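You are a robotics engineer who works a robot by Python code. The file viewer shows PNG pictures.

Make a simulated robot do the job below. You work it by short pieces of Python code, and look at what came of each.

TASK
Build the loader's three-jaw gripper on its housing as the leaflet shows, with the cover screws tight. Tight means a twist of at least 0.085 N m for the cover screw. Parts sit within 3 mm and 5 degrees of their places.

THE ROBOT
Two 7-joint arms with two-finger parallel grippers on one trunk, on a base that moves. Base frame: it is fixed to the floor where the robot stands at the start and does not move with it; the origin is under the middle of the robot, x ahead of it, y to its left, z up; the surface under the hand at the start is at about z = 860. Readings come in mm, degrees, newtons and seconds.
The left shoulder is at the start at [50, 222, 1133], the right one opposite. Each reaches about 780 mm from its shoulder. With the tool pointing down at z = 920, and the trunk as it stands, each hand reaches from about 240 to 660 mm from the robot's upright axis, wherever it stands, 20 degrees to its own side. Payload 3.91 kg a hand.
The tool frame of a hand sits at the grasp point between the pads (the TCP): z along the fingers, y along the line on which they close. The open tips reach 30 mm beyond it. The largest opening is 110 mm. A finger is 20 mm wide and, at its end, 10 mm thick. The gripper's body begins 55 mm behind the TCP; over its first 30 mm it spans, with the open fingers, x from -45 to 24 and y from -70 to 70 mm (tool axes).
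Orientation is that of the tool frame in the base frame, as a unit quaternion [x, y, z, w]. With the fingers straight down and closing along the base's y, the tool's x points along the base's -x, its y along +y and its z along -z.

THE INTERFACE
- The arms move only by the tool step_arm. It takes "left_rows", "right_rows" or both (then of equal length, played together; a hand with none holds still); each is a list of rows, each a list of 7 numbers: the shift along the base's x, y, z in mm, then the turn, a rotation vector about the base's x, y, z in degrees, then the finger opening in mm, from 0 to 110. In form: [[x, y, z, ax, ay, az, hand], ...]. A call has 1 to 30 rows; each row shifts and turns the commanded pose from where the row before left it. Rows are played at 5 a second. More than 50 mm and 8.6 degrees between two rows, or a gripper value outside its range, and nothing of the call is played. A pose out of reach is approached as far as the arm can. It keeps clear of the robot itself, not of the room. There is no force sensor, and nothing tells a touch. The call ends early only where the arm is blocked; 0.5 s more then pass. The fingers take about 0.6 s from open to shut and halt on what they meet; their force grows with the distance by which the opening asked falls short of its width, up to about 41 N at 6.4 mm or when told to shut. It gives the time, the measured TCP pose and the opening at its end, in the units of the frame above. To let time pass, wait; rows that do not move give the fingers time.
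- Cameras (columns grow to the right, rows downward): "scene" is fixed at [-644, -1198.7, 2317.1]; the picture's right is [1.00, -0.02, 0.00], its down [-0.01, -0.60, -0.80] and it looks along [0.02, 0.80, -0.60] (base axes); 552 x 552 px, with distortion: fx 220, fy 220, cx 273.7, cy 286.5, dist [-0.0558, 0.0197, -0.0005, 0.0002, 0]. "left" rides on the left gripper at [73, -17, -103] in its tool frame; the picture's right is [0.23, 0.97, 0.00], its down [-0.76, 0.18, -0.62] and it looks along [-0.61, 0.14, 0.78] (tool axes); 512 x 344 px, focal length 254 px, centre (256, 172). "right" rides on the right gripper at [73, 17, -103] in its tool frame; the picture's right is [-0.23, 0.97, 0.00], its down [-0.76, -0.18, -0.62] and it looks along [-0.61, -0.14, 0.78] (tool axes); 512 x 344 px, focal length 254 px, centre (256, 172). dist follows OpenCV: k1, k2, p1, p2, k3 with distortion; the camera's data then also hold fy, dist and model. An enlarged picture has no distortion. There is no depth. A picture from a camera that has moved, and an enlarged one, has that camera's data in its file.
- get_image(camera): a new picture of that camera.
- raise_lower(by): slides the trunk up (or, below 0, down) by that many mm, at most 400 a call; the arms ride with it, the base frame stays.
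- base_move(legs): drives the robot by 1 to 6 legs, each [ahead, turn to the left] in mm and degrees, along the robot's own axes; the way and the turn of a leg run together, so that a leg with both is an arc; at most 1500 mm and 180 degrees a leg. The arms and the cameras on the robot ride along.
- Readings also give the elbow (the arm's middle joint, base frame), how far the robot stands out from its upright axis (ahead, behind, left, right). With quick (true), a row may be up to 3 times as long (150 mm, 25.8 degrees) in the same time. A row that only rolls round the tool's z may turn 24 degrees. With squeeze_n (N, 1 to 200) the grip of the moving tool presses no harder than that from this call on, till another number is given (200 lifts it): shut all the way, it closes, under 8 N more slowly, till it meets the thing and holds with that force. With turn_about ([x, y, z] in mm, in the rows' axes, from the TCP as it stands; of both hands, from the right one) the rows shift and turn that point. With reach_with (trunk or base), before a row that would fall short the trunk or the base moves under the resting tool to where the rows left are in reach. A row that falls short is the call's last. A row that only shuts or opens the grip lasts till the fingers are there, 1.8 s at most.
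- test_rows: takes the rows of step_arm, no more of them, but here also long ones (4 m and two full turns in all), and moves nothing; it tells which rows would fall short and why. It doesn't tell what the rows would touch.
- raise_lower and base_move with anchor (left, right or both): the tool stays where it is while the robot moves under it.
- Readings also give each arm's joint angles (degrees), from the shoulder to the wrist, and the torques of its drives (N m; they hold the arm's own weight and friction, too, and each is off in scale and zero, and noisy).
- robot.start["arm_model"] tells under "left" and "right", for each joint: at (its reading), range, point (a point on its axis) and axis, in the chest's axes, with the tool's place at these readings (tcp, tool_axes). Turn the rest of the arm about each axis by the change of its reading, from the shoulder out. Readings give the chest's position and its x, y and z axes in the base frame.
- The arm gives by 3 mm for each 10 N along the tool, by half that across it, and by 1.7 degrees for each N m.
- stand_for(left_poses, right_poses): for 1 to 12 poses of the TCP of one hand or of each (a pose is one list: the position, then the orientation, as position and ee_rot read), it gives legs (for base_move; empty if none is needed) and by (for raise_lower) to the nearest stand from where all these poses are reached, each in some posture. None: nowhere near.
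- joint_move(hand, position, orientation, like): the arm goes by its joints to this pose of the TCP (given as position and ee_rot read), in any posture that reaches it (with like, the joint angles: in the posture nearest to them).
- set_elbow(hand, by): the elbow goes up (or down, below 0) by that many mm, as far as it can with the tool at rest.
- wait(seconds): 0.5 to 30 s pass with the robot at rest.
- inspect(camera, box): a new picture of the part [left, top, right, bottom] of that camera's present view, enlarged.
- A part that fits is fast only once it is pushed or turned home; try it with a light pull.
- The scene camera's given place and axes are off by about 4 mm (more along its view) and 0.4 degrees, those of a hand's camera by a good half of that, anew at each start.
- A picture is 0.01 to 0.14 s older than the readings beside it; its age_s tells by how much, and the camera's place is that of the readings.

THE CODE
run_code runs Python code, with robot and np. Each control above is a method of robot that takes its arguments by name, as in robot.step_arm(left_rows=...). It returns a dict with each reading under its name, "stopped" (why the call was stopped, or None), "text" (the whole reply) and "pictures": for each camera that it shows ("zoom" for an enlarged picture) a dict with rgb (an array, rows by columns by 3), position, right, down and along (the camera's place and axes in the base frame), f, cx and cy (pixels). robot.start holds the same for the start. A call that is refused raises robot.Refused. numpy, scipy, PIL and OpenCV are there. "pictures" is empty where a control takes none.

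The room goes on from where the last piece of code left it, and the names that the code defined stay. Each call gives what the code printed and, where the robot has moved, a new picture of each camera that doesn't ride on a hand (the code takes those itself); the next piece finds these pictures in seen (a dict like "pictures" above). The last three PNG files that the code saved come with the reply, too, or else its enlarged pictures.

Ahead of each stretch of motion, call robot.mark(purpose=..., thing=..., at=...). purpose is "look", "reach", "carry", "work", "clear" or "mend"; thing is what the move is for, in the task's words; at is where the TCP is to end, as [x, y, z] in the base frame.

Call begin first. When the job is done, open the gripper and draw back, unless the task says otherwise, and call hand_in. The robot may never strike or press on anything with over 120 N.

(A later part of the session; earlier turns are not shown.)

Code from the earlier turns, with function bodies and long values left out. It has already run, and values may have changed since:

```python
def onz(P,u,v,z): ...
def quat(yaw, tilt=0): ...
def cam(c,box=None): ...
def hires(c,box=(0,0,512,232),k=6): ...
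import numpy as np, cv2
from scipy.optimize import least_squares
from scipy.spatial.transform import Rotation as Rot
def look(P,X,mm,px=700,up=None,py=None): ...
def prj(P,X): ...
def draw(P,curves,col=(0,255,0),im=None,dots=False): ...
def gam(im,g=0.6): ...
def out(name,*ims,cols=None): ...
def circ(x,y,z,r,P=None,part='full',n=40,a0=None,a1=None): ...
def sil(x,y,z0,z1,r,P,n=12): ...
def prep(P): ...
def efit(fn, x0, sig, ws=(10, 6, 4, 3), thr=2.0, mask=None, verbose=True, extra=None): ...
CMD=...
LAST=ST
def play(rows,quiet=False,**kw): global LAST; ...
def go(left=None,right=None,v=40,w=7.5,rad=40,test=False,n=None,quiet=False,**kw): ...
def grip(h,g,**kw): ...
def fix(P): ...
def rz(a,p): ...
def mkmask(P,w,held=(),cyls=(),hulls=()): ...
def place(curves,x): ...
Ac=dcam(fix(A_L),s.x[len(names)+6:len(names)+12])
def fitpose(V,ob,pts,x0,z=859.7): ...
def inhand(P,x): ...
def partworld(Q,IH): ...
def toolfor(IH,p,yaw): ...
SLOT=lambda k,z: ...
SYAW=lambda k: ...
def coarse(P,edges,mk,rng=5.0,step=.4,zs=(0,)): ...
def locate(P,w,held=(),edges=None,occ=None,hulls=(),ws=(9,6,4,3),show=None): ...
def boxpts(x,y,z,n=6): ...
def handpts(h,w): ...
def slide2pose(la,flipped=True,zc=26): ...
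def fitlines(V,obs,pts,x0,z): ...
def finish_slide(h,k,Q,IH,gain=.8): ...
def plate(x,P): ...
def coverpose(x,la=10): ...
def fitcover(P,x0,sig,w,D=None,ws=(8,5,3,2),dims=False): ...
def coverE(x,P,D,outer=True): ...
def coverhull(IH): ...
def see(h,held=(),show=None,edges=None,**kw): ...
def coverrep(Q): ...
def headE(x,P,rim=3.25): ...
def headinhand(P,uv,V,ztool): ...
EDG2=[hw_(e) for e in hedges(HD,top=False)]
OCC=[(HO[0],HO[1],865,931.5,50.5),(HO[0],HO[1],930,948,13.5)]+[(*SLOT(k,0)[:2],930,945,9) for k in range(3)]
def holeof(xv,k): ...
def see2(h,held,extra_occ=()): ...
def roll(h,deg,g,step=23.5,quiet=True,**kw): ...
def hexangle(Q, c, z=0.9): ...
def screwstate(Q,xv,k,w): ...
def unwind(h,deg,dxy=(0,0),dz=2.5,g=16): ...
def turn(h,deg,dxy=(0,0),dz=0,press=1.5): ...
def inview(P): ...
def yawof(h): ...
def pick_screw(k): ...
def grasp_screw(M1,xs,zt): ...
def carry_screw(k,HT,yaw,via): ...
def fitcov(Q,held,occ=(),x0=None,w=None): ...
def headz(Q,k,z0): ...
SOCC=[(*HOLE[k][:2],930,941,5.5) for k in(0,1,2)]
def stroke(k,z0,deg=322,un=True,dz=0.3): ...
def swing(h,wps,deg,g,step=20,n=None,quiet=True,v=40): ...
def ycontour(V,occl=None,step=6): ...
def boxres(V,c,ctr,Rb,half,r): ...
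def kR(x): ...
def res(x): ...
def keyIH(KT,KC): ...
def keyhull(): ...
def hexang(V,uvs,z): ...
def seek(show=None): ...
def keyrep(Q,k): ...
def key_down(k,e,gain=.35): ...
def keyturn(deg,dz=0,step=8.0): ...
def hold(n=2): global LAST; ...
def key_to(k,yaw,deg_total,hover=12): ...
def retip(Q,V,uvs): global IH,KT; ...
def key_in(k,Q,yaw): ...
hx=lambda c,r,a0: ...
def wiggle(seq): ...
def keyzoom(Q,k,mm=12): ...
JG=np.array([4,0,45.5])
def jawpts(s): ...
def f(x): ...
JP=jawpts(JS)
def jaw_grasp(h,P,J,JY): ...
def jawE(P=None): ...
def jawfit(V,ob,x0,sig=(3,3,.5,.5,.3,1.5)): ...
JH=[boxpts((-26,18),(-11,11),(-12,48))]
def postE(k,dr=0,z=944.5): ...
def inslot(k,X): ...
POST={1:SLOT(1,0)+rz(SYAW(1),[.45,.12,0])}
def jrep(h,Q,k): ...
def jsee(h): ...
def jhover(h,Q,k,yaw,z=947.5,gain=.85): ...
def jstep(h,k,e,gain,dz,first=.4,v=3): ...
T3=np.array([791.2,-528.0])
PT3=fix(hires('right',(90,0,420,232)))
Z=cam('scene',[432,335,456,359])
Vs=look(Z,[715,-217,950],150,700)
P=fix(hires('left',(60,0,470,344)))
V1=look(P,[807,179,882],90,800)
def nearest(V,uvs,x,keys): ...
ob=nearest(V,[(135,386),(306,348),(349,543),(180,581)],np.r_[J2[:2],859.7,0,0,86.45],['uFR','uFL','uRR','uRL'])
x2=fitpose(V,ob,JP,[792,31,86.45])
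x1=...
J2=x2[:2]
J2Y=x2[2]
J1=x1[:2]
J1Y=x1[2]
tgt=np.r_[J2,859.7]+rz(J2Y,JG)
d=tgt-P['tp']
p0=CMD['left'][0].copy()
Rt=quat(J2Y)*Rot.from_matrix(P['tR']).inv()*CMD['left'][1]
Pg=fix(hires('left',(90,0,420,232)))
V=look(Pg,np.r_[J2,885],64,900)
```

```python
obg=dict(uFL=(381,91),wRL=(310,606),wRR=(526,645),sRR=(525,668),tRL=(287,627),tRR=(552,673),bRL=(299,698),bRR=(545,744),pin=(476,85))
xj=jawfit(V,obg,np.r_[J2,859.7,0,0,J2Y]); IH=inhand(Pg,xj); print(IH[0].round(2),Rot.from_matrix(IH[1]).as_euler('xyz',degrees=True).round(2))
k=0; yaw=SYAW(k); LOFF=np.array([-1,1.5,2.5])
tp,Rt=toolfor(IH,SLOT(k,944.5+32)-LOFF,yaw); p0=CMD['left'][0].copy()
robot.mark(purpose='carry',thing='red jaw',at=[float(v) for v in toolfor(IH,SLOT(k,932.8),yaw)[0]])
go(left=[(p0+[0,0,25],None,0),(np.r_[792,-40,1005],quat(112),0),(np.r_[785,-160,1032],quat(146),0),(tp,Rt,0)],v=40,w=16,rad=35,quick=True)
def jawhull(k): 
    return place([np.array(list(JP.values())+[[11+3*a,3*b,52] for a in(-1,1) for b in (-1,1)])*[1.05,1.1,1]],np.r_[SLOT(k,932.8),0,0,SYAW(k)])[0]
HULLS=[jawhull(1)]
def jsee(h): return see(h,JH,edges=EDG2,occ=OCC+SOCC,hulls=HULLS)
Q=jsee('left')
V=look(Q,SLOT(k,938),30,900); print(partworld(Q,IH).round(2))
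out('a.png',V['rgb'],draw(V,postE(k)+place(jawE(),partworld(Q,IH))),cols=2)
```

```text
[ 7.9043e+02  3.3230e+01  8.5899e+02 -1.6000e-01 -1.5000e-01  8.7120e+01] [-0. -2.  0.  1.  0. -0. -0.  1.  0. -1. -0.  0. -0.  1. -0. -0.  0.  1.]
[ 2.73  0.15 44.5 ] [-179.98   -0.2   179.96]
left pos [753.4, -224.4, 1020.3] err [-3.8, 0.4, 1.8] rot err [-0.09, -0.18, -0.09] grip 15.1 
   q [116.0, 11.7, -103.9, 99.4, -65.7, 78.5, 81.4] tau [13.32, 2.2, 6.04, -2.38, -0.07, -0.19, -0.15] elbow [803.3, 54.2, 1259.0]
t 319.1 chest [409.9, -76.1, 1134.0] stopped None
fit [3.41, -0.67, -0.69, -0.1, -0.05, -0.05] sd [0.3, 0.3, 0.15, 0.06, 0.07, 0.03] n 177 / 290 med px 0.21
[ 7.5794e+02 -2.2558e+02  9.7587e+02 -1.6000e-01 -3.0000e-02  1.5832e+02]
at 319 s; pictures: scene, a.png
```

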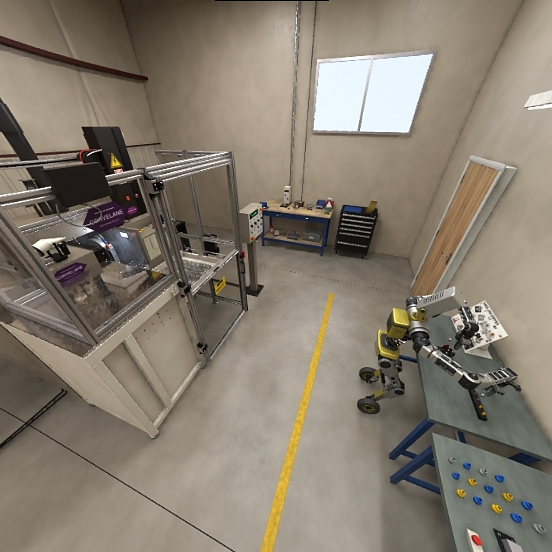

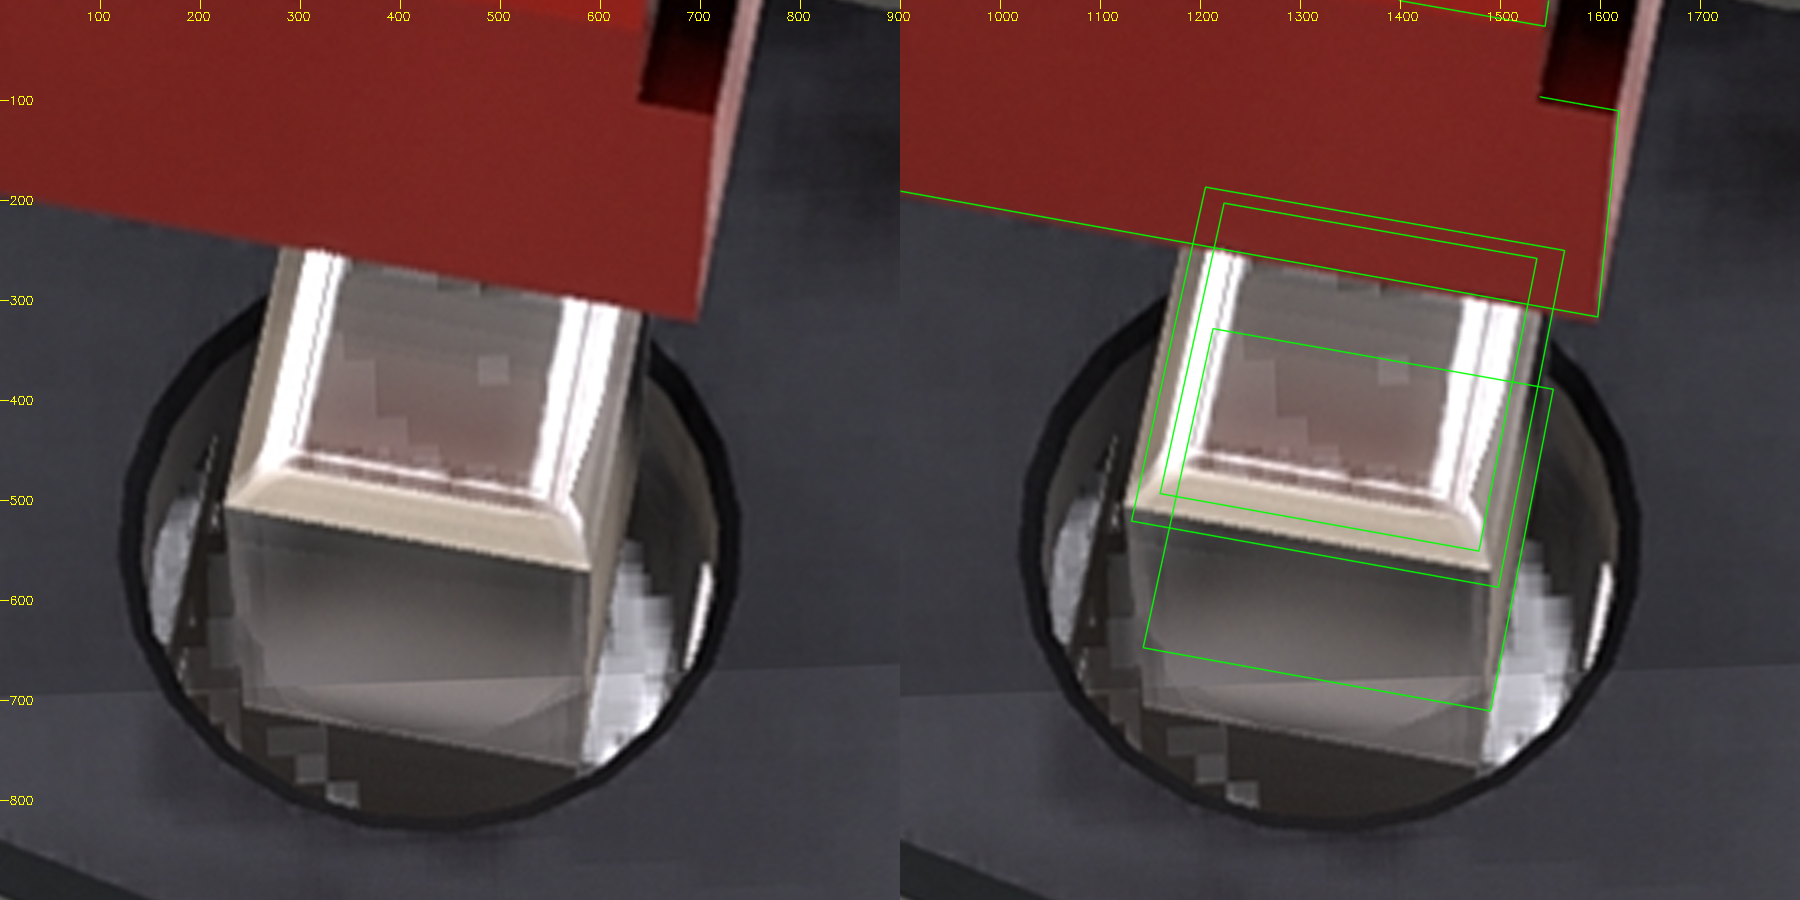

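```python
np.set_printoptions(suppress=True)
def postfit(k,V,a,b):
    A,B=[inslot(k,onz(V,*uv,944.2)) for uv in (a,b)]; m=(A+B)/2; print('post',A.round(2),B.round(2))
    POST[k]=SLOT(k,0)+rz(SYAW(k),[m[0]+6.0,m[1],0])
postfit(0,V,(224,505),(591,571))
Q,(e,x)=jhover('left',Q,0,SYAW(0),z=947.3,gain=.75)
if np.linalg.norm(e)>.8: Q,(e,x)=jstep('left',0,e,.55,min(-.3,946.4-x[2]),v=2)
if np.linalg.norm(e)<.9: Q,(e,x)=jstep('left',0,e,.5,939-x[2],first=.15,v=3.5)
V=look(Q,SLOT(0,942),40,700); out('a.png',draw(V,postE(0,-.45)+place(jawE(),x),im=gam(V['rgb'],.8)))
```

```text
post [ -5.69   6.29 944.2 ] [ -5.68  -5.69 944.2 ]
fit [2.88, -0.15, -0.18, -0.09, 0.02, -0.05] sd [0.26, 0.26, 0.14, 0.05, 0.06, 0.03] n 173 / 290 med px 0.25
jaw - post [-1.18  0.86] base z 948.64 tilt [-0.08  0.  ] dyaw 0.23 cmd z 945.44 tau [13.67, 1.77, 5.88, -2.41, -0.07, -0.21, -0.12]
fit [2.17, -0.75, -0.5, -0.0, -0.02, -0.15] sd [0.25, 0.26, 0.14, 0.05, 0.06, 0.03] n 174 / 290 med px 0.24
jaw - post [-0.08 -0.18] base z 945.96 tilt [-0.1   0.04] dyaw 0.24 cmd z 943.2 tau [13.51, 1.36, 5.77, -2.17, -0.11, -0.27, -0.07]
fit [1.94, 0.54, 0.14, 0.03, 0.01, 0.11] sd [0.24, 0.24, 0.13, 0.05, 0.06, 0.03] n 172 / 290 med px 0.24
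jaw - post [0.06 0.96] base z 938.97 tilt [-0.09  0.01] dyaw 0.22 cmd z 936.23 tau [13.36, 2.14, 5.66, -2.04, -0.11, -0.17, -0.1]
at 322 s; pictures: scene, a.png
```

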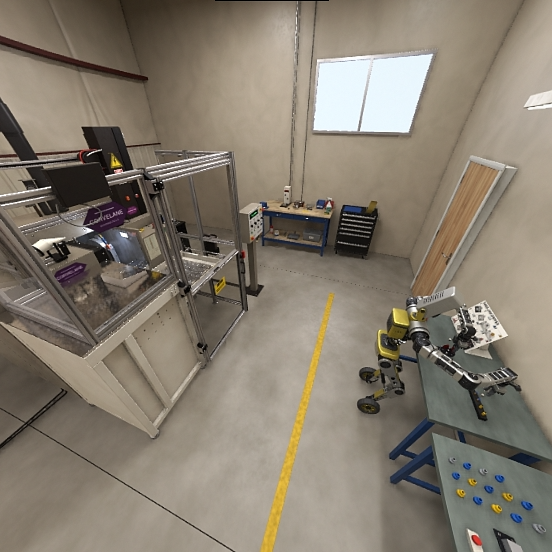

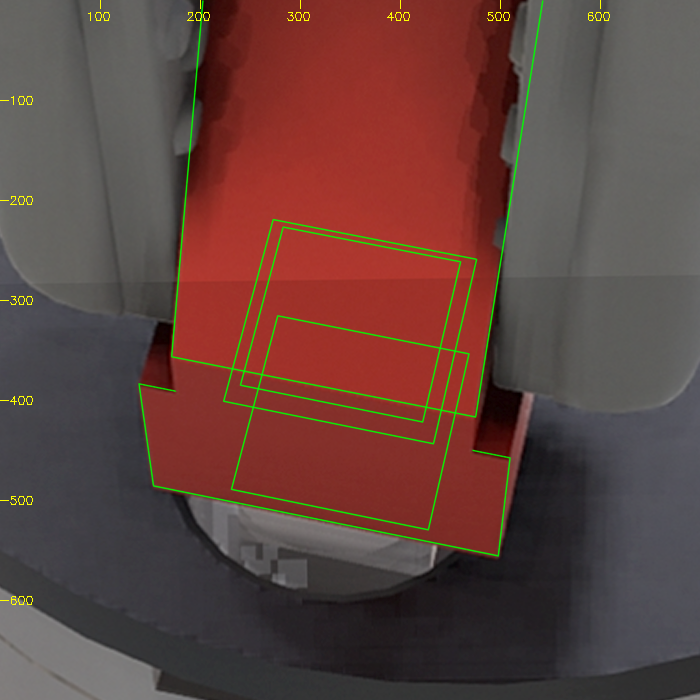

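```python
def press_pull(h,k,e,x,zhome=932.7,over=6.5,pull=2.2):
    robot.mark(purpose='work',thing='red jaw, press home',at=[float(v) for v in CMD[h][0]+[0,0,zhome-x[2]]])
    Q,(e,x)=jstep(h,k,e,.5,zhome-over-x[2],first=.25,v=3.5)
    if x[2]>zhome+.7: return Q,e,x
    robot.mark(purpose='work',thing='red jaw, light pull',at=[float(v) for v in CMD[h][0]+[0,0,over]])
    Q,(e,x)=jstep(h,k,e*0,.5,over+pull,first=.5,v=4); return Q,e,x
Q,e,x=press_pull('left',0,e,x)
V=look(Q,SLOT(0,942),40,700); out('a.png',draw(V,place(jawE(),x),im=gam(V['rgb'],.8)))
```

```text
fit [2.45, 0.44, -0.61, -0.04, -0.03, -0.04] sd [0.23, 0.23, 0.13, 0.05, 0.06, 0.03] n 173 / 290 med px 0.28
jaw - post [0.15 0.15] base z 932.47 tilt [-0.15 -0.1 ] dyaw 0.26 cmd z 923.46 tau [8.78, 0.26, 2.75, -1.32, -0.34, -0.74, -0.07]
fit [1.61, 1.06, -0.66, -0.05, 0.04, -0.03] sd [0.23, 0.23, 0.13, 0.05, 0.06, 0.03] n 172 / 290 med px 0.29
jaw - post [0.2  0.13] base z 932.99 tilt [-0.03  0.02] dyaw 0.22 cmd z 932.16 tau [14.9, 2.3, 6.71, -2.26, -0.02, -0.12, -0.13]
at 325 s; pictures: scene, a.png
```

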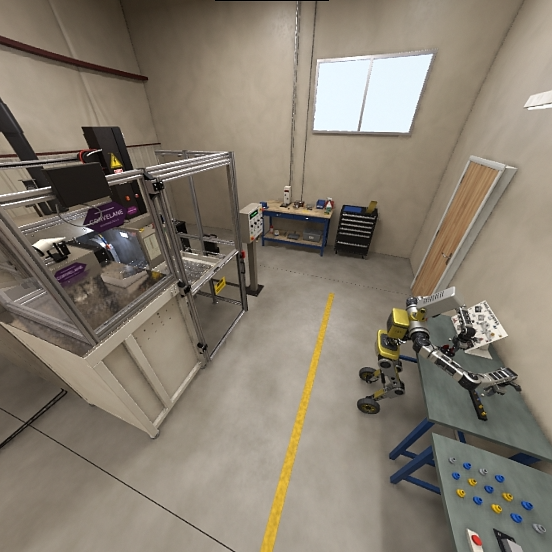

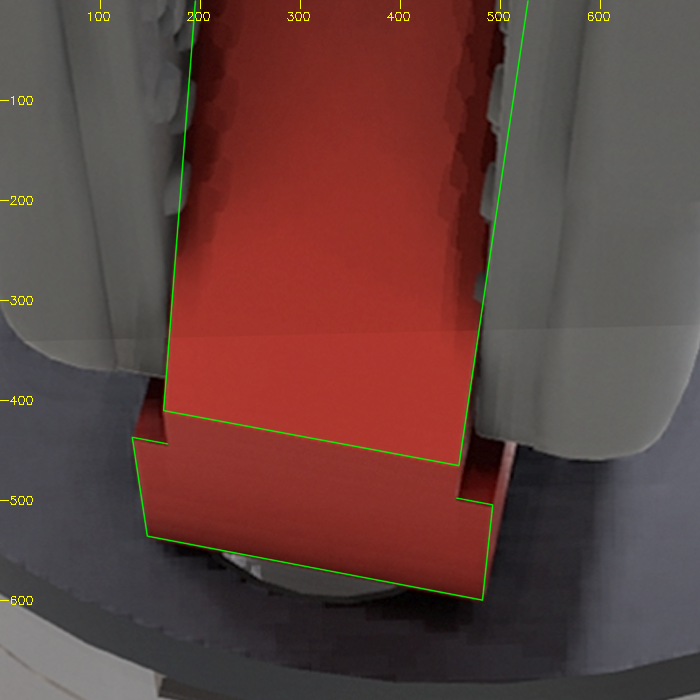

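```python
robot.mark(purpose='clear',thing='red jaw',at=[755,-223,1026])
play({'left':[[0,0,-1.5,0,0,0,10],[0,0,0,0,0,0,30]]},quiet=True)
HULLS.append(jawhull(0))
p0=CMD['left'][0].copy(); tgt=np.r_[J1,859.7]+rz(J1Y,JG)
robot.mark(purpose='reach',thing='red jaw',at=[float(v) for v in tgt])
hov=tgt-LOFF+[0,0,48]
go(left=[(p0+[0,0,12],None,30),(p0+[0,0,58],None,30),(np.r_[790,-20,1030],quat(100),34),(hov+[0,-10,25],quat(J1Y+5),38),(hov,quat(J1Y),38)],v=42,w=16,rad=20,quick=True)
P=fix(hires('left',(90,0,420,232)))
V=look(P,np.r_[J1,882],70,900)
out('a.png',draw(V,place(jawE(),np.r_[J1,859.7,0,0,J1Y]),im=gam(V['rgb'],.7)))
```

```text
left pos [810.2, 190.1, 953.4] err [-5.3, 1.2, 2.7] rot err [-0.19, 0.18, -0.35] grip 37.5 
   q [107.9, 100.0, -103.2, 129.8, -89.2, 95.3, -89.2] tau [4.72, -2.81, 5.7, -0.2, -0.09, -0.13, -0.08] elbow [615.3, 401.1, 1117.3]
t 328.5 chest [409.3, -75.9, 1131.1] stopped None
at 328 s; pictures: scene, a.png
```

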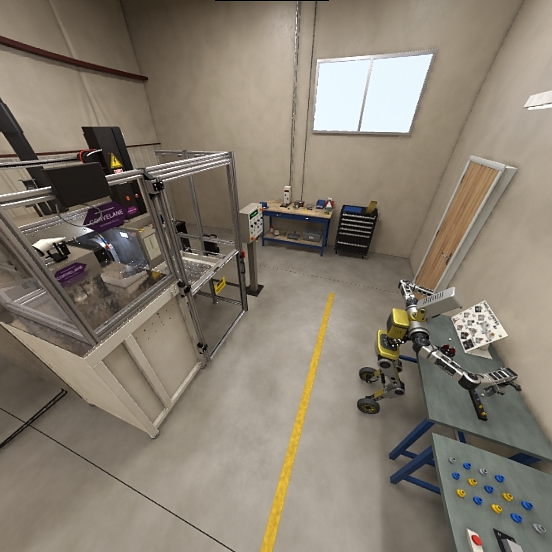

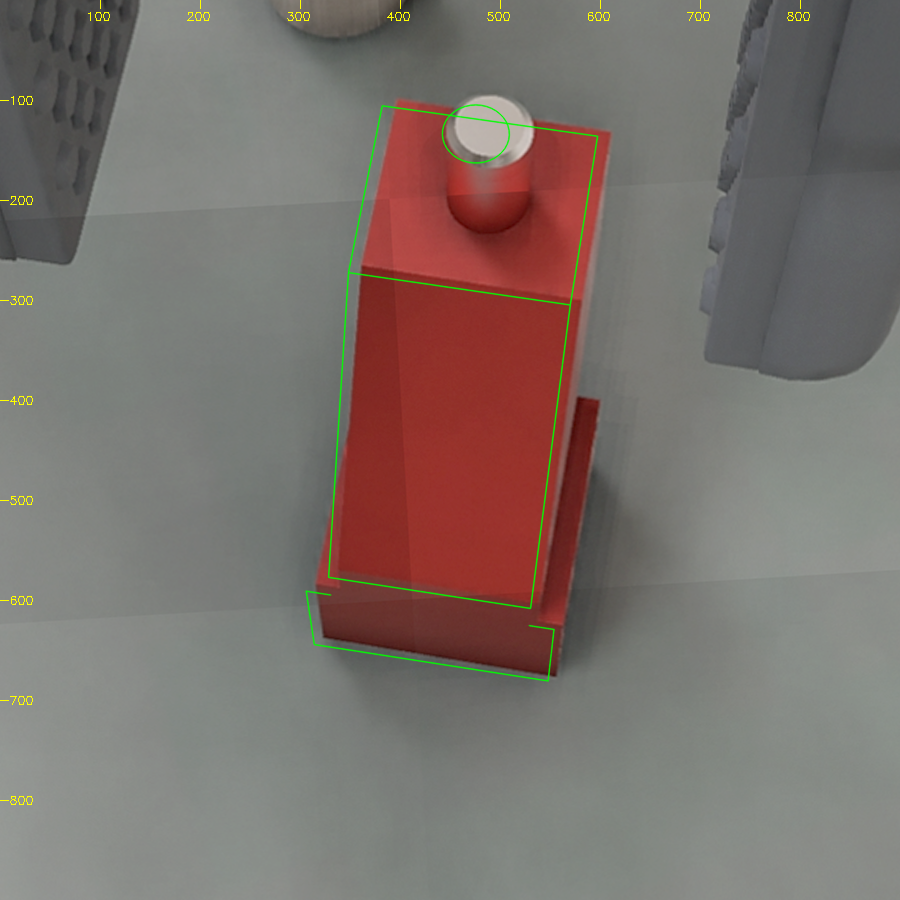

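```python
x1=fitpose(V,dict(uFL=(396,100),uFR=(610,132),uRL=(361,265),uRR=(582,299),wRL=(339,571),wRR=(541,603),tRL=(316,584),tRR=(562,624),bRL=(323,637),bRR=(557,676),tFR=(599,400),pin=(489,126)),JP,[811,188,40])
J1=x1[:2];J1Y=x1[2]; PT1=P
jaw_grasp('left',P,J1,J1Y)
Pg=fix(hires('left',(90,0,420,232)))
V=look(Pg,np.r_[J1,885],64,900); VT1=look(PT1,[840,228,868],50,900)
out('a.png',gam(V['rgb'],.7),VT1['rgb'],cols=2)
```

```text
[812.43 187.66  39.39] [-0. -1.  1. -1. -0.  1.  0.  0. -1. -1. -1. -0. -0.  0.  1.  0.  0.  1.
 -0. -0.  1. -1.  0.  2.]
left pos [815.7, 191.2, 903.1] err [-5.8, 1.4, 2.0] rot err [-0.1, -0.03, -0.11] grip 14.9 
   q [101.4, 99.0, -108.7, 128.2, -96.3, 85.1, -89.5] tau [4.94, -1.85, 5.4, -0.06, -0.02, -0.18, -0.12] elbow [618.6, 400.9, 1120.3]
t 330.3 chest [409.2, -75.8, 1131.1] stopped None
at 330 s; pictures: scene, a.png
```

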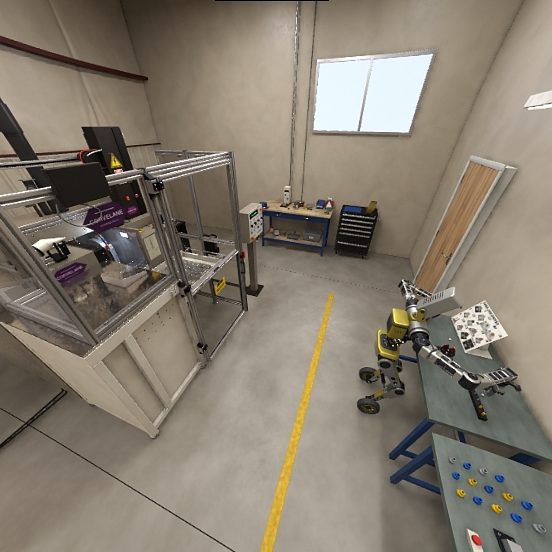

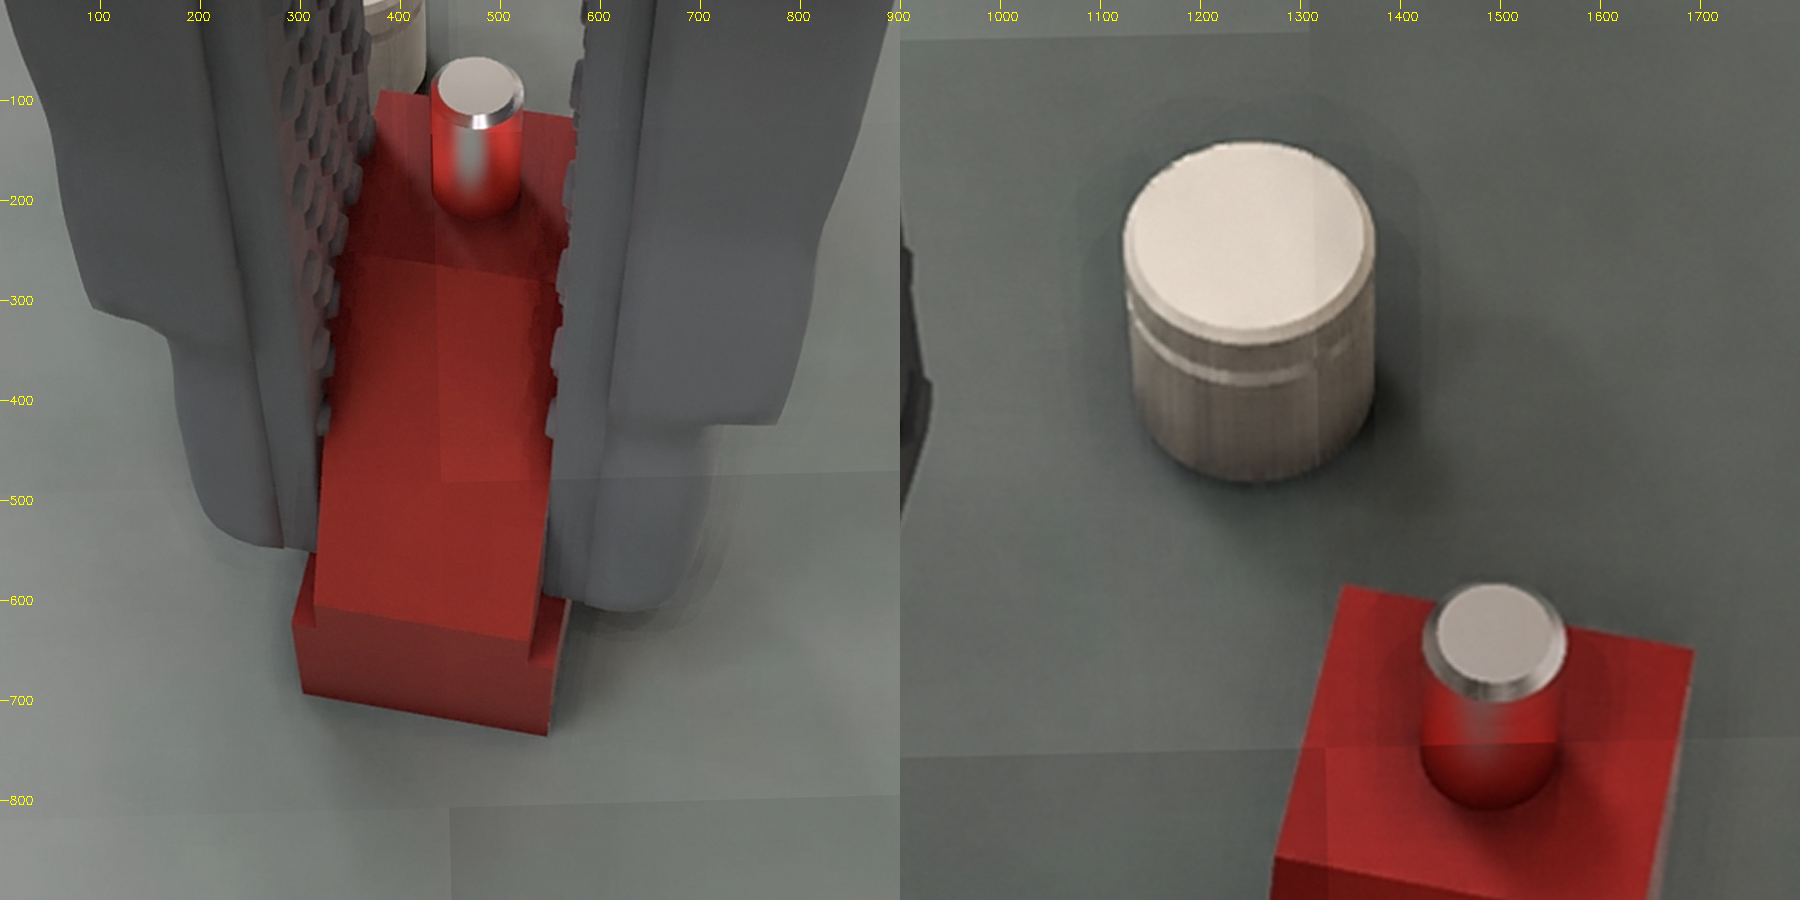

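```python
obg=dict(uFL=(381,90),wRL=(314,603),wRR=(529,640),sRR=(528,659),sRL=(315,627),tRL=(292,623),tRR=(555,664),bRL=(303,693),bRR=(548,737),pin=(477,85))
xj=jawfit(V,obg,np.r_[J1,859.7,0,0,J1Y]); IH=inhand(Pg,xj); print(IH[0].round(2),Rot.from_matrix(IH[1]).as_euler('xyz',degrees=True).round(2))
k=2; yaw=SYAW(k)
tp,Rt=toolfor(IH,SLOT(k,944.5+32)-LOFF,yaw); p0=CMD['left'][0].copy()
robot.mark(purpose='carry',thing='red jaw',at=[float(v) for v in toolfor(IH,SLOT(k,932.8),yaw)[0]])
go(left=[(p0+[0,0,30],None,0),(np.r_[765,30,1015],Rt,0),(np.r_[682,-165,1042],Rt,0),(tp,Rt,0)],v=42,rad=35)
Q=jsee('left')
V=look(Q,SLOT(k,938),30,900); print(partworld(Q,IH).round(2))
out('a.png',V['rgb'],draw(V,postE(k)+place(jawE(),partworld(Q,IH))),cols=2)
```

```text
[812.87 188.61 858.38  -0.15   0.03  40.8 ] [-1. -2.  0. -0.  1. -1. -0.  3.  2. -0. -1. -1. -1.  3. -0.  0. -1. -2.
 -0.  0.]
[ 4.79  0.05 44.53] [179.97  -0.47 178.82]
left pos [701.2, -232.1, 1020.4] err [-3.8, -0.2, 1.8] rot err [0.04, -0.01, -0.19] grip 14.9 
   q [113.4, 8.1, -97.3, 104.4, -68.4, 81.4, -28.7] tau [12.85, 2.34, 5.87, -2.05, -0.05, -0.24, -0.1] elbow [800.2, 36.0, 1248.4]
t 333.5 chest [409.5, -75.7, 1132.1] stopped None
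fit [0.35, -0.32, -1.01, -0.01, 0.0, -0.06] sd [0.32, 0.22, 0.16, 0.05, 0.07, 0.03] n 184 / 296 med px 0.25
[ 698.03 -233.91  975.82    0.1     0.02   38.3 ]
at 334 s; pictures: scene, a.png
```

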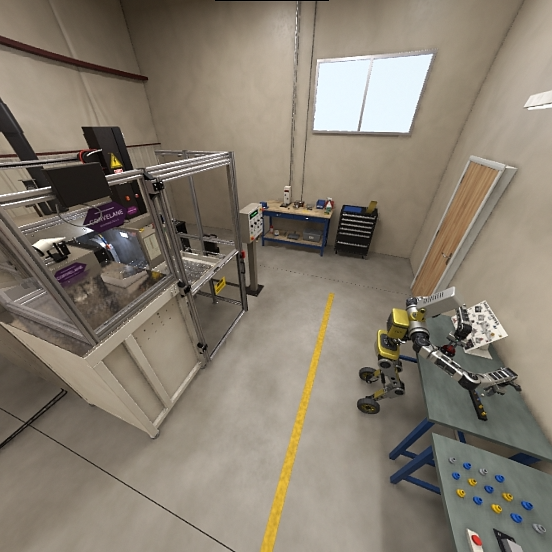

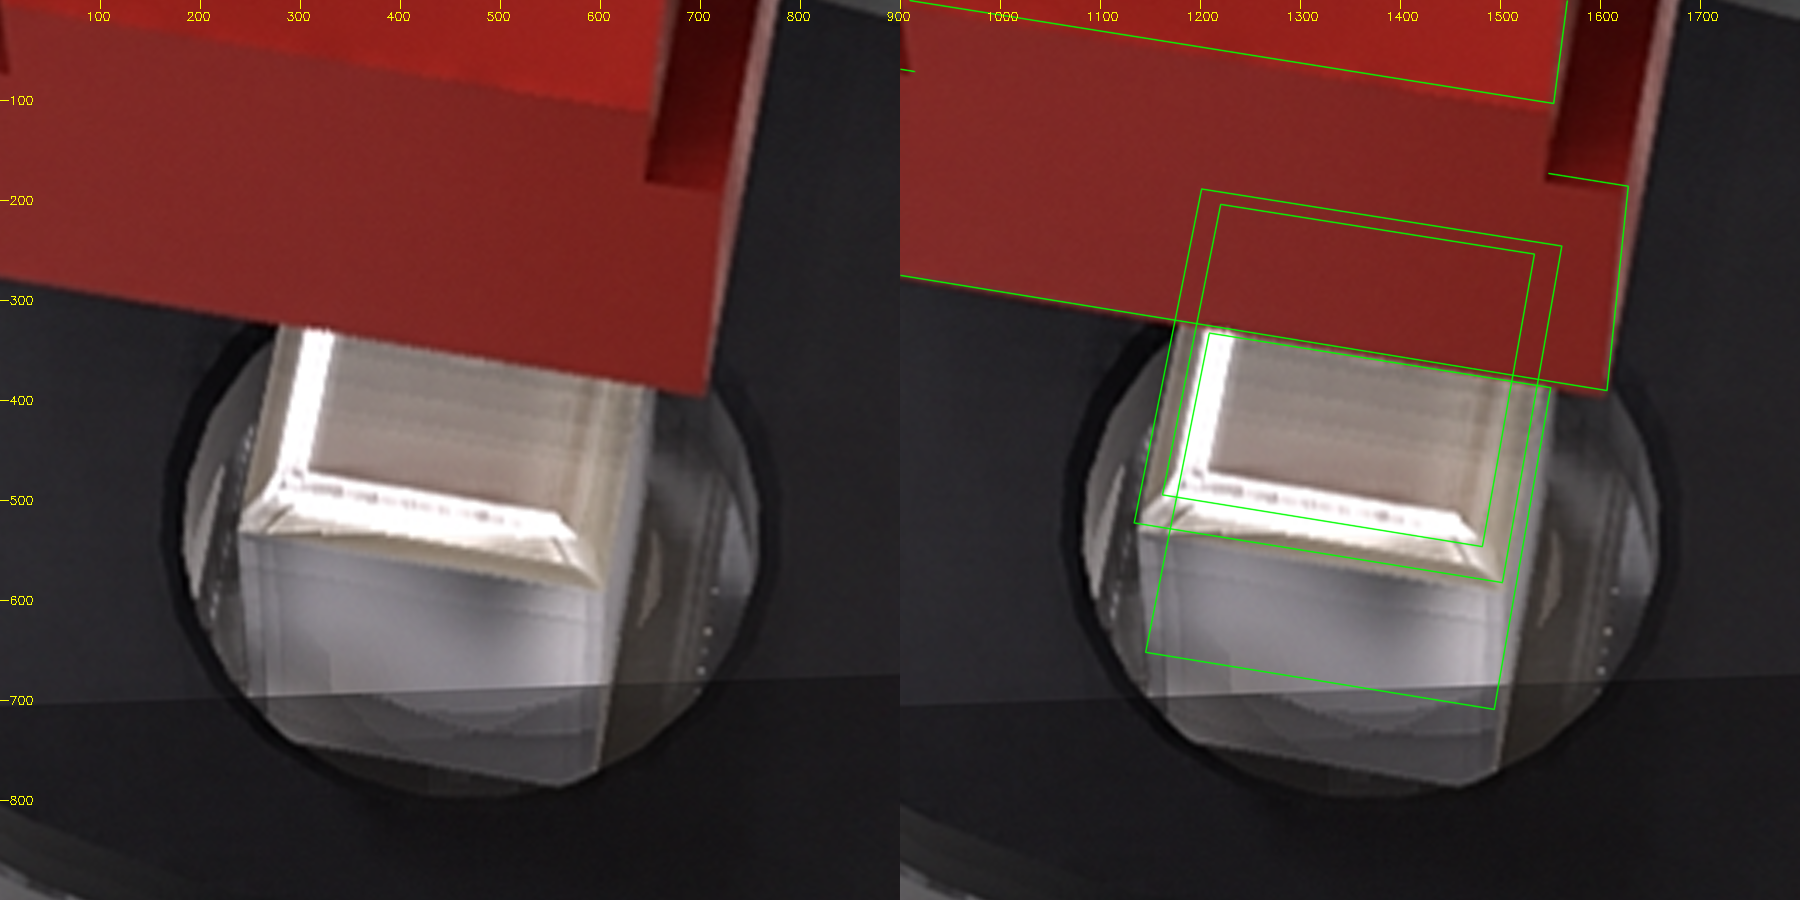

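```python
postfit(2,V,(238,529),(606,590))
Q,(e,x)=jhover('left',Q,2,SYAW(2),z=947.0,gain=.7)
if np.linalg.norm(e)>.8: Q,(e,x)=jstep('left',2,e,.55,min(-.3,946.4-x[2]),v=2)
if np.linalg.norm(e)<.9: Q,(e,x)=jstep('left',2,e,.5,939-x[2],first=.15,v=3.5)
V=look(Q,SLOT(2,942),40,700); out('a.png',draw(V,postE(2,-.45)+place(jawE(),x),im=gam(V['rgb'],.8)))
```

```text
post [ -6.38   5.79 944.2 ] [ -6.42  -6.17 944.2 ]
fit [0.91, -0.65, 0.29, 0.02, 0.07, -0.17] sd [0.27, 0.17, 0.14, 0.04, 0.07, 0.02] n 183 / 296 med px 0.25
jaw - post [-0.47  0.6 ] base z 946.85 tilt [0.13 0.02] dyaw -0.15 cmd z 945.22 tau [12.65, 1.39, 5.96, -1.94, -0.04, -0.26, -0.1]
fit [-0.18, -0.43, 0.63, 0.03, 0.09, -0.13] sd [0.25, 0.17, 0.13, 0.05, 0.07, 0.02] n 181 / 296 med px 0.26
jaw - post [-0.33  0.44] base z 939.37 tilt [0.14 0.04] dyaw -0.14 cmd z 937.37 tau [12.55, 1.06, 6.12, -2.37, 0.02, -0.3, -0.14]
at 336 s; pictures: scene, a.png
```

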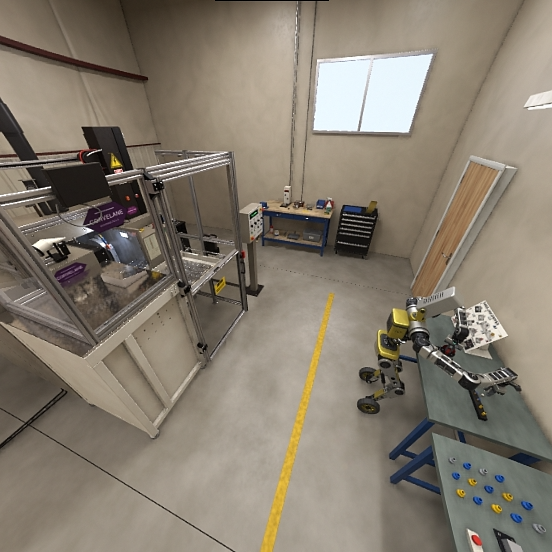

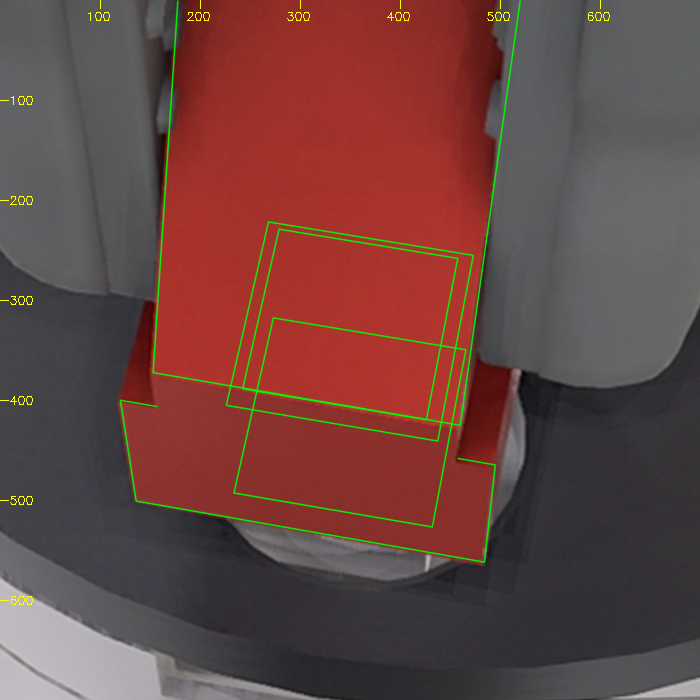

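```python
Q,e,x=press_pull('left',2,e,x)
V=look(Q,SLOT(2,942),40,700); out('a.png',draw(V,place(jawE(),x),im=gam(V['rgb'],.8)))
```

```text
fit [0.51, -0.23, -0.38, 0.05, 0.09, -0.11] sd [0.24, 0.16, 0.13, 0.05, 0.07, 0.02] n 182 / 296 med px 0.27
jaw - post [-0.18  0.37] base z 932.34 tilt [-0.07 -0.05] dyaw -0.06 cmd z 924.19 tau [9.01, -0.68, 3.16, -0.67, 0.02, -0.89, -0.05]
fit [0.86, 0.02, -0.34, 0.08, 0.1, 0.01] sd [0.24, 0.16, 0.13, 0.04, 0.07, 0.02] n 182 / 296 med px 0.27
jaw - post [-0.23  0.49] base z 932.79 tilt [0.1  0.14] dyaw -0.17 cmd z 932.89 tau [14.68, 2.63, 8.14, -2.2, 0.0, -0.14, -0.12]
at 338 s; pictures: scene, a.png
```

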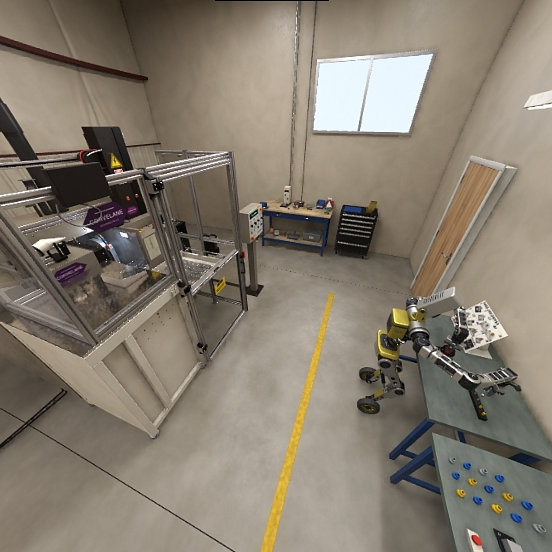

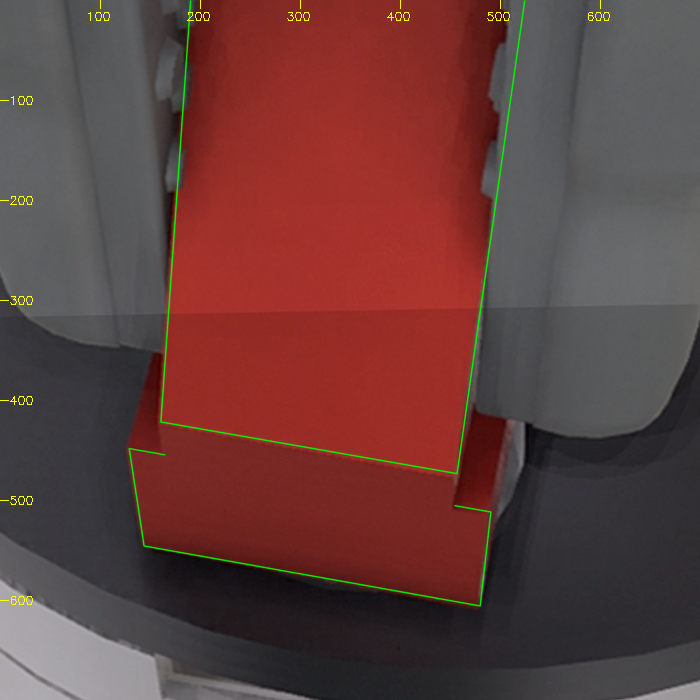

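```python
def tipE(x,y,z,P,r=7,H=14,ch=.6):
    return [circ(x,y,z+H,r-ch),circ(x,y,z+H-ch,r,P,'near'),circ(x,y,z,r,P,'near')]+list(sil(x,y,z+1,z+H-5,r,P))
V3=look(PT3,np.r_[T3,868],40,700)
def fitcyl(V,top,topw,bot,z0=859.7):
    # top face centre, outer width in px, lowest pixel of the foot
    def f(x):
        c=circ(x[0],x[1],z0+x[2]-.6,x[3],n=180); b=circ(x[0],x[1],z0,x[3],n=180); uc=prj(V,c); ub=prj(V,b)
        return np.r_[prj(V,np.array([x[0],x[1],z0+x[2]]))-top,np.ptp(uc[:,0])-topw,ub[:,1].max()-bot]
    o=onz(V,*top,z0+14); r_=least_squares(f,[o[0],o[1],14,7]); print(r_.x.round(2),r_.fun.round(1)); return r_.x
t3=fitcyl(V3,(380,280),249,489); t1=fitcyl(VT1,(349,235),251,482)
try:
    VT2=look(Ac,[888,-55,868],50,700)
except Exception as ex: print(ex)
out('a.png',draw(V3,tipE(t3[0],t3[1],859.7,V3,t3[3],t3[2])),VT2['rgb'],cols=2)
```

```text
[ 790.85 -525.71   14.45    6.95] [-0. -0. -0.  0.]
[842.03 239.52  14.49   7.  ] [-0.  0. -0.  0.]
at 338 s; pictures: a.png
```

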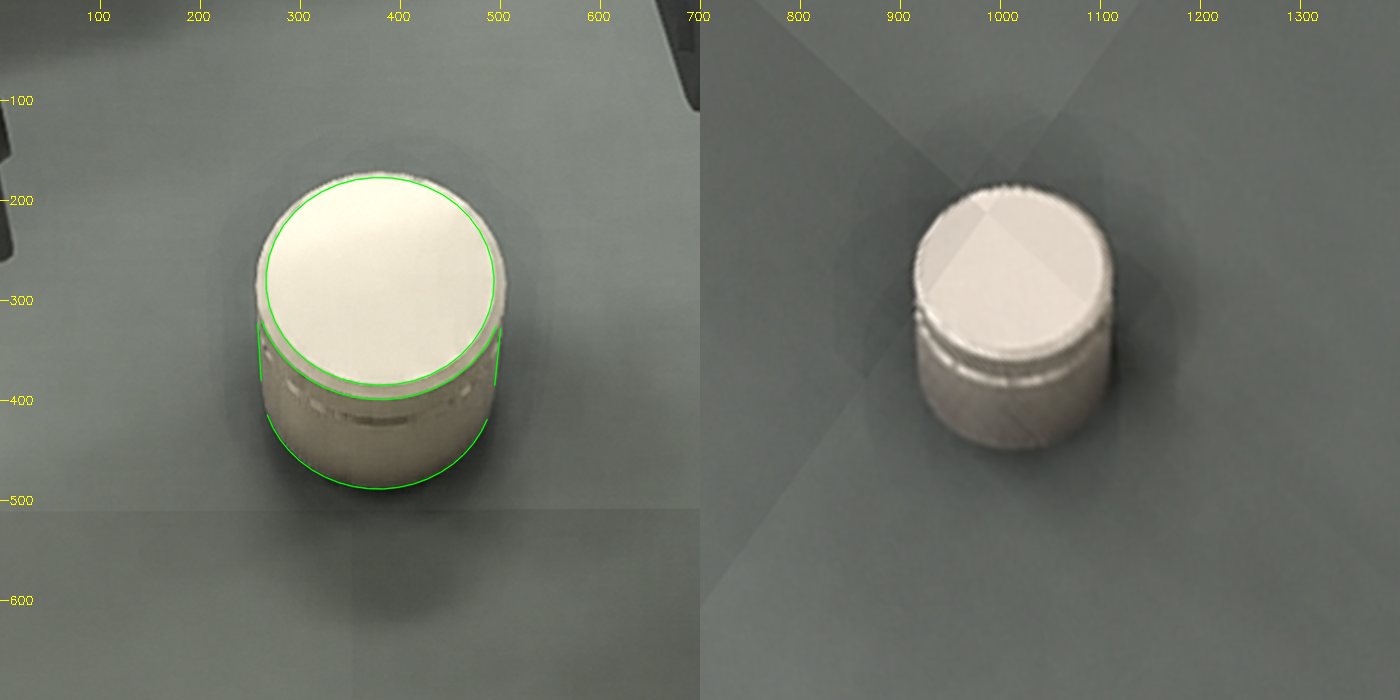

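```python
T1=t1[:2].copy(); T3=t3[:2].copy(); T2=onz(VT2,310,269,874.2)[:2]; print(T2)
robot.mark(purpose='clear',thing='red jaw',at=[704,-230,1030])
play({'left':[[0,0,-1.5,0,0,0,10],[0,0,0,0,0,0,28]]},quiet=True)
HULLS.append(jawhull(2))
p0=CMD['left'][0].copy(); tgt=np.r_[T1,859.7+33.3]; c=tgt+[5.5,-1.4,-1.2]
robot.mark(purpose='reach',thing='white tip',at=[float(v) for v in tgt])
go(left=[(p0+[0,0,12],None,28),(p0+[0,0,60],None,28),(np.r_[770,0,1030],quat(38.45),30),(c+[0,-4,62],quat(38.45),30),(c+[0,0,22],quat(38.45),28),(c,quat(38.45),26)],v=38,rad=18,quiet=True)
grip('left',0)
Pg=fix(hires('left',(150,20,380,200)))
V=look(Pg,np.r_[T1,868],36,800)
out('a.png',V['rgb'],draw(V,tipE(*T1,859.7,V,7,14.5)),cols=2)
```

```text
[888.76758604 -50.77215676]
left pos [843.0, 238.9, 894.1] err [-4.5, 0.8, 2.3] rot err [-0.29, -0.22, -0.28] grip 12.9 
   q [105.3, 101.8, -113.0, 118.1, -96.4, 84.1, -103.6] tau [4.78, -2.45, 5.92, 0.17, 0.0, -0.22, -0.12] elbow [604.9, 403.2, 1115.0]
t 344.5 chest [409.4, -75.7, 1132.6] stopped None
at 345 s; pictures: scene, a.png
```

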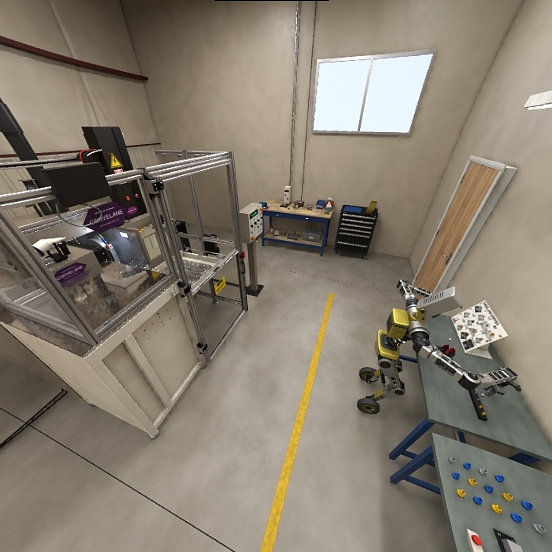

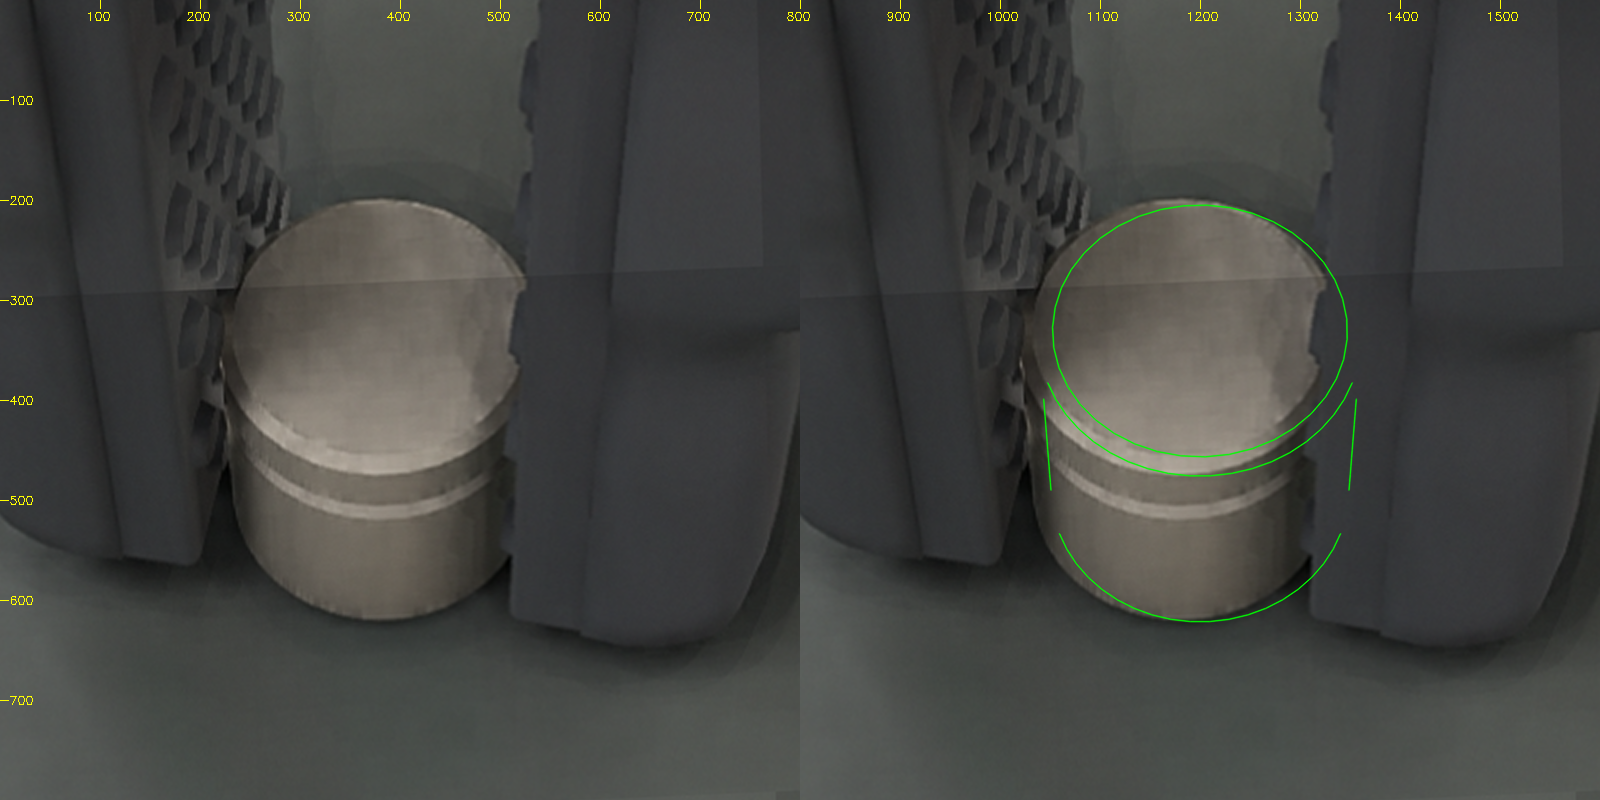

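```python
def tipfit(h,Pg,xy,z=859.7):
    mk=mkmask(Pg,LAST[h+'_gripper_width']+1.0); prep(Pg)
    base=[c-[xy[0],xy[1],z] for c in tipE(xy[0],xy[1],z,Pg,7,14.5)]
    d=coarse(Pg,tipE(xy[0],xy[1],z,Pg,7,14.5),lambda Q,UV,X:np.ones(len(X),bool),rng=3,step=.2)
    x0=np.r_[xy[0]-d[0],xy[1]-d[1],z,0,0]
    x=efit(lambda x:[(Pg,place(base,np.r_[x,0]))],x0,[1,1,.6,.3,.3],ws=(5,4,3),mask=mk)
    return np.r_[x,0],base
xt,base=tipfit('left',Pg,T1); xt[5]=38.45-.28; IH=inhand(Pg,xt); print(IH[0].round(2),Rot.from_matrix(IH[1]).as_euler('xyz',degrees=True).round(2))
im=draw(V,place(base,np.r_[xt[:5],0]))
PIN={k:POST[k]+rz(SYAW(k),[11,0,984.6]) for k in range(3)}
k=2; yaw=38.45
tp,Rt=toolfor(IH,PIN[k]+[0,0,24]-[-3,0,1.5],yaw); p0=CMD['left'][0].copy()
robot.mark(purpose='carry',thing='white tip',at=[float(v) for v in toolfor(IH,PIN[k]-[0,0,9.8],yaw)[0]])
go(left=[(p0+[0,0,35],None,0),(np.r_[790,70,1020],Rt,0),(np.r_[718,-170,1050],Rt,0),(tp,Rt,0)],v=42,rad=35)
TH=[boxpts((-10,10),(-8,8),(18,36))]
def tsee(h): return see(h,TH,edges=EDG2,occ=OCC+SOCC,hulls=HULLS)
Q=tsee('left'); x=partworld(Q,IH); print(x.round(2))
V=look(Q,PIN[k]-[0,0,2],36,800)
def jawW(k): return place(jawE(),np.r_[POST[k][:2],932.8,0,0,SYAW(k)])
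out('a.png',im,draw(V,jawW(k)+tipE(*x[:3],V,7,14.5),im=gam(V['rgb'],.8)),cols=2)
```

```text
fit [841.4, 240.12, 859.87, 0.09, -0.1] sd [0.17, 0.22, 0.52, 0.24, 0.23] n 39 / 104 med px 0.18
[ 1.8   0.18 33.8 ] [-179.77    0.1   179.99]
left pos [710.7, -223.3, 1043.2] err [-2.7, 2.2, 2.3] rot err [-0.08, -0.05, -0.27] grip 12.9 
   q [115.6, 10.7, -95.9, 104.1, -65.9, 83.1, -30.1] tau [12.5, 2.18, 5.92, -2.27, -0.09, -0.3, -0.12] elbow [799.7, 50.0, 1257.8]
t 347.9 chest [409.9, -75.2, 1132.4] stopped None
fit [0.23, -1.3, -0.46, -0.03, 0.01, -0.07] sd [0.38, 0.26, 0.17, 0.05, 0.08, 0.03] n 176 / 322 med px 0.26
[ 708.72 -224.61 1010.09    0.05   -0.12   38.14]
at 348 s; pictures: scene, a.png
```

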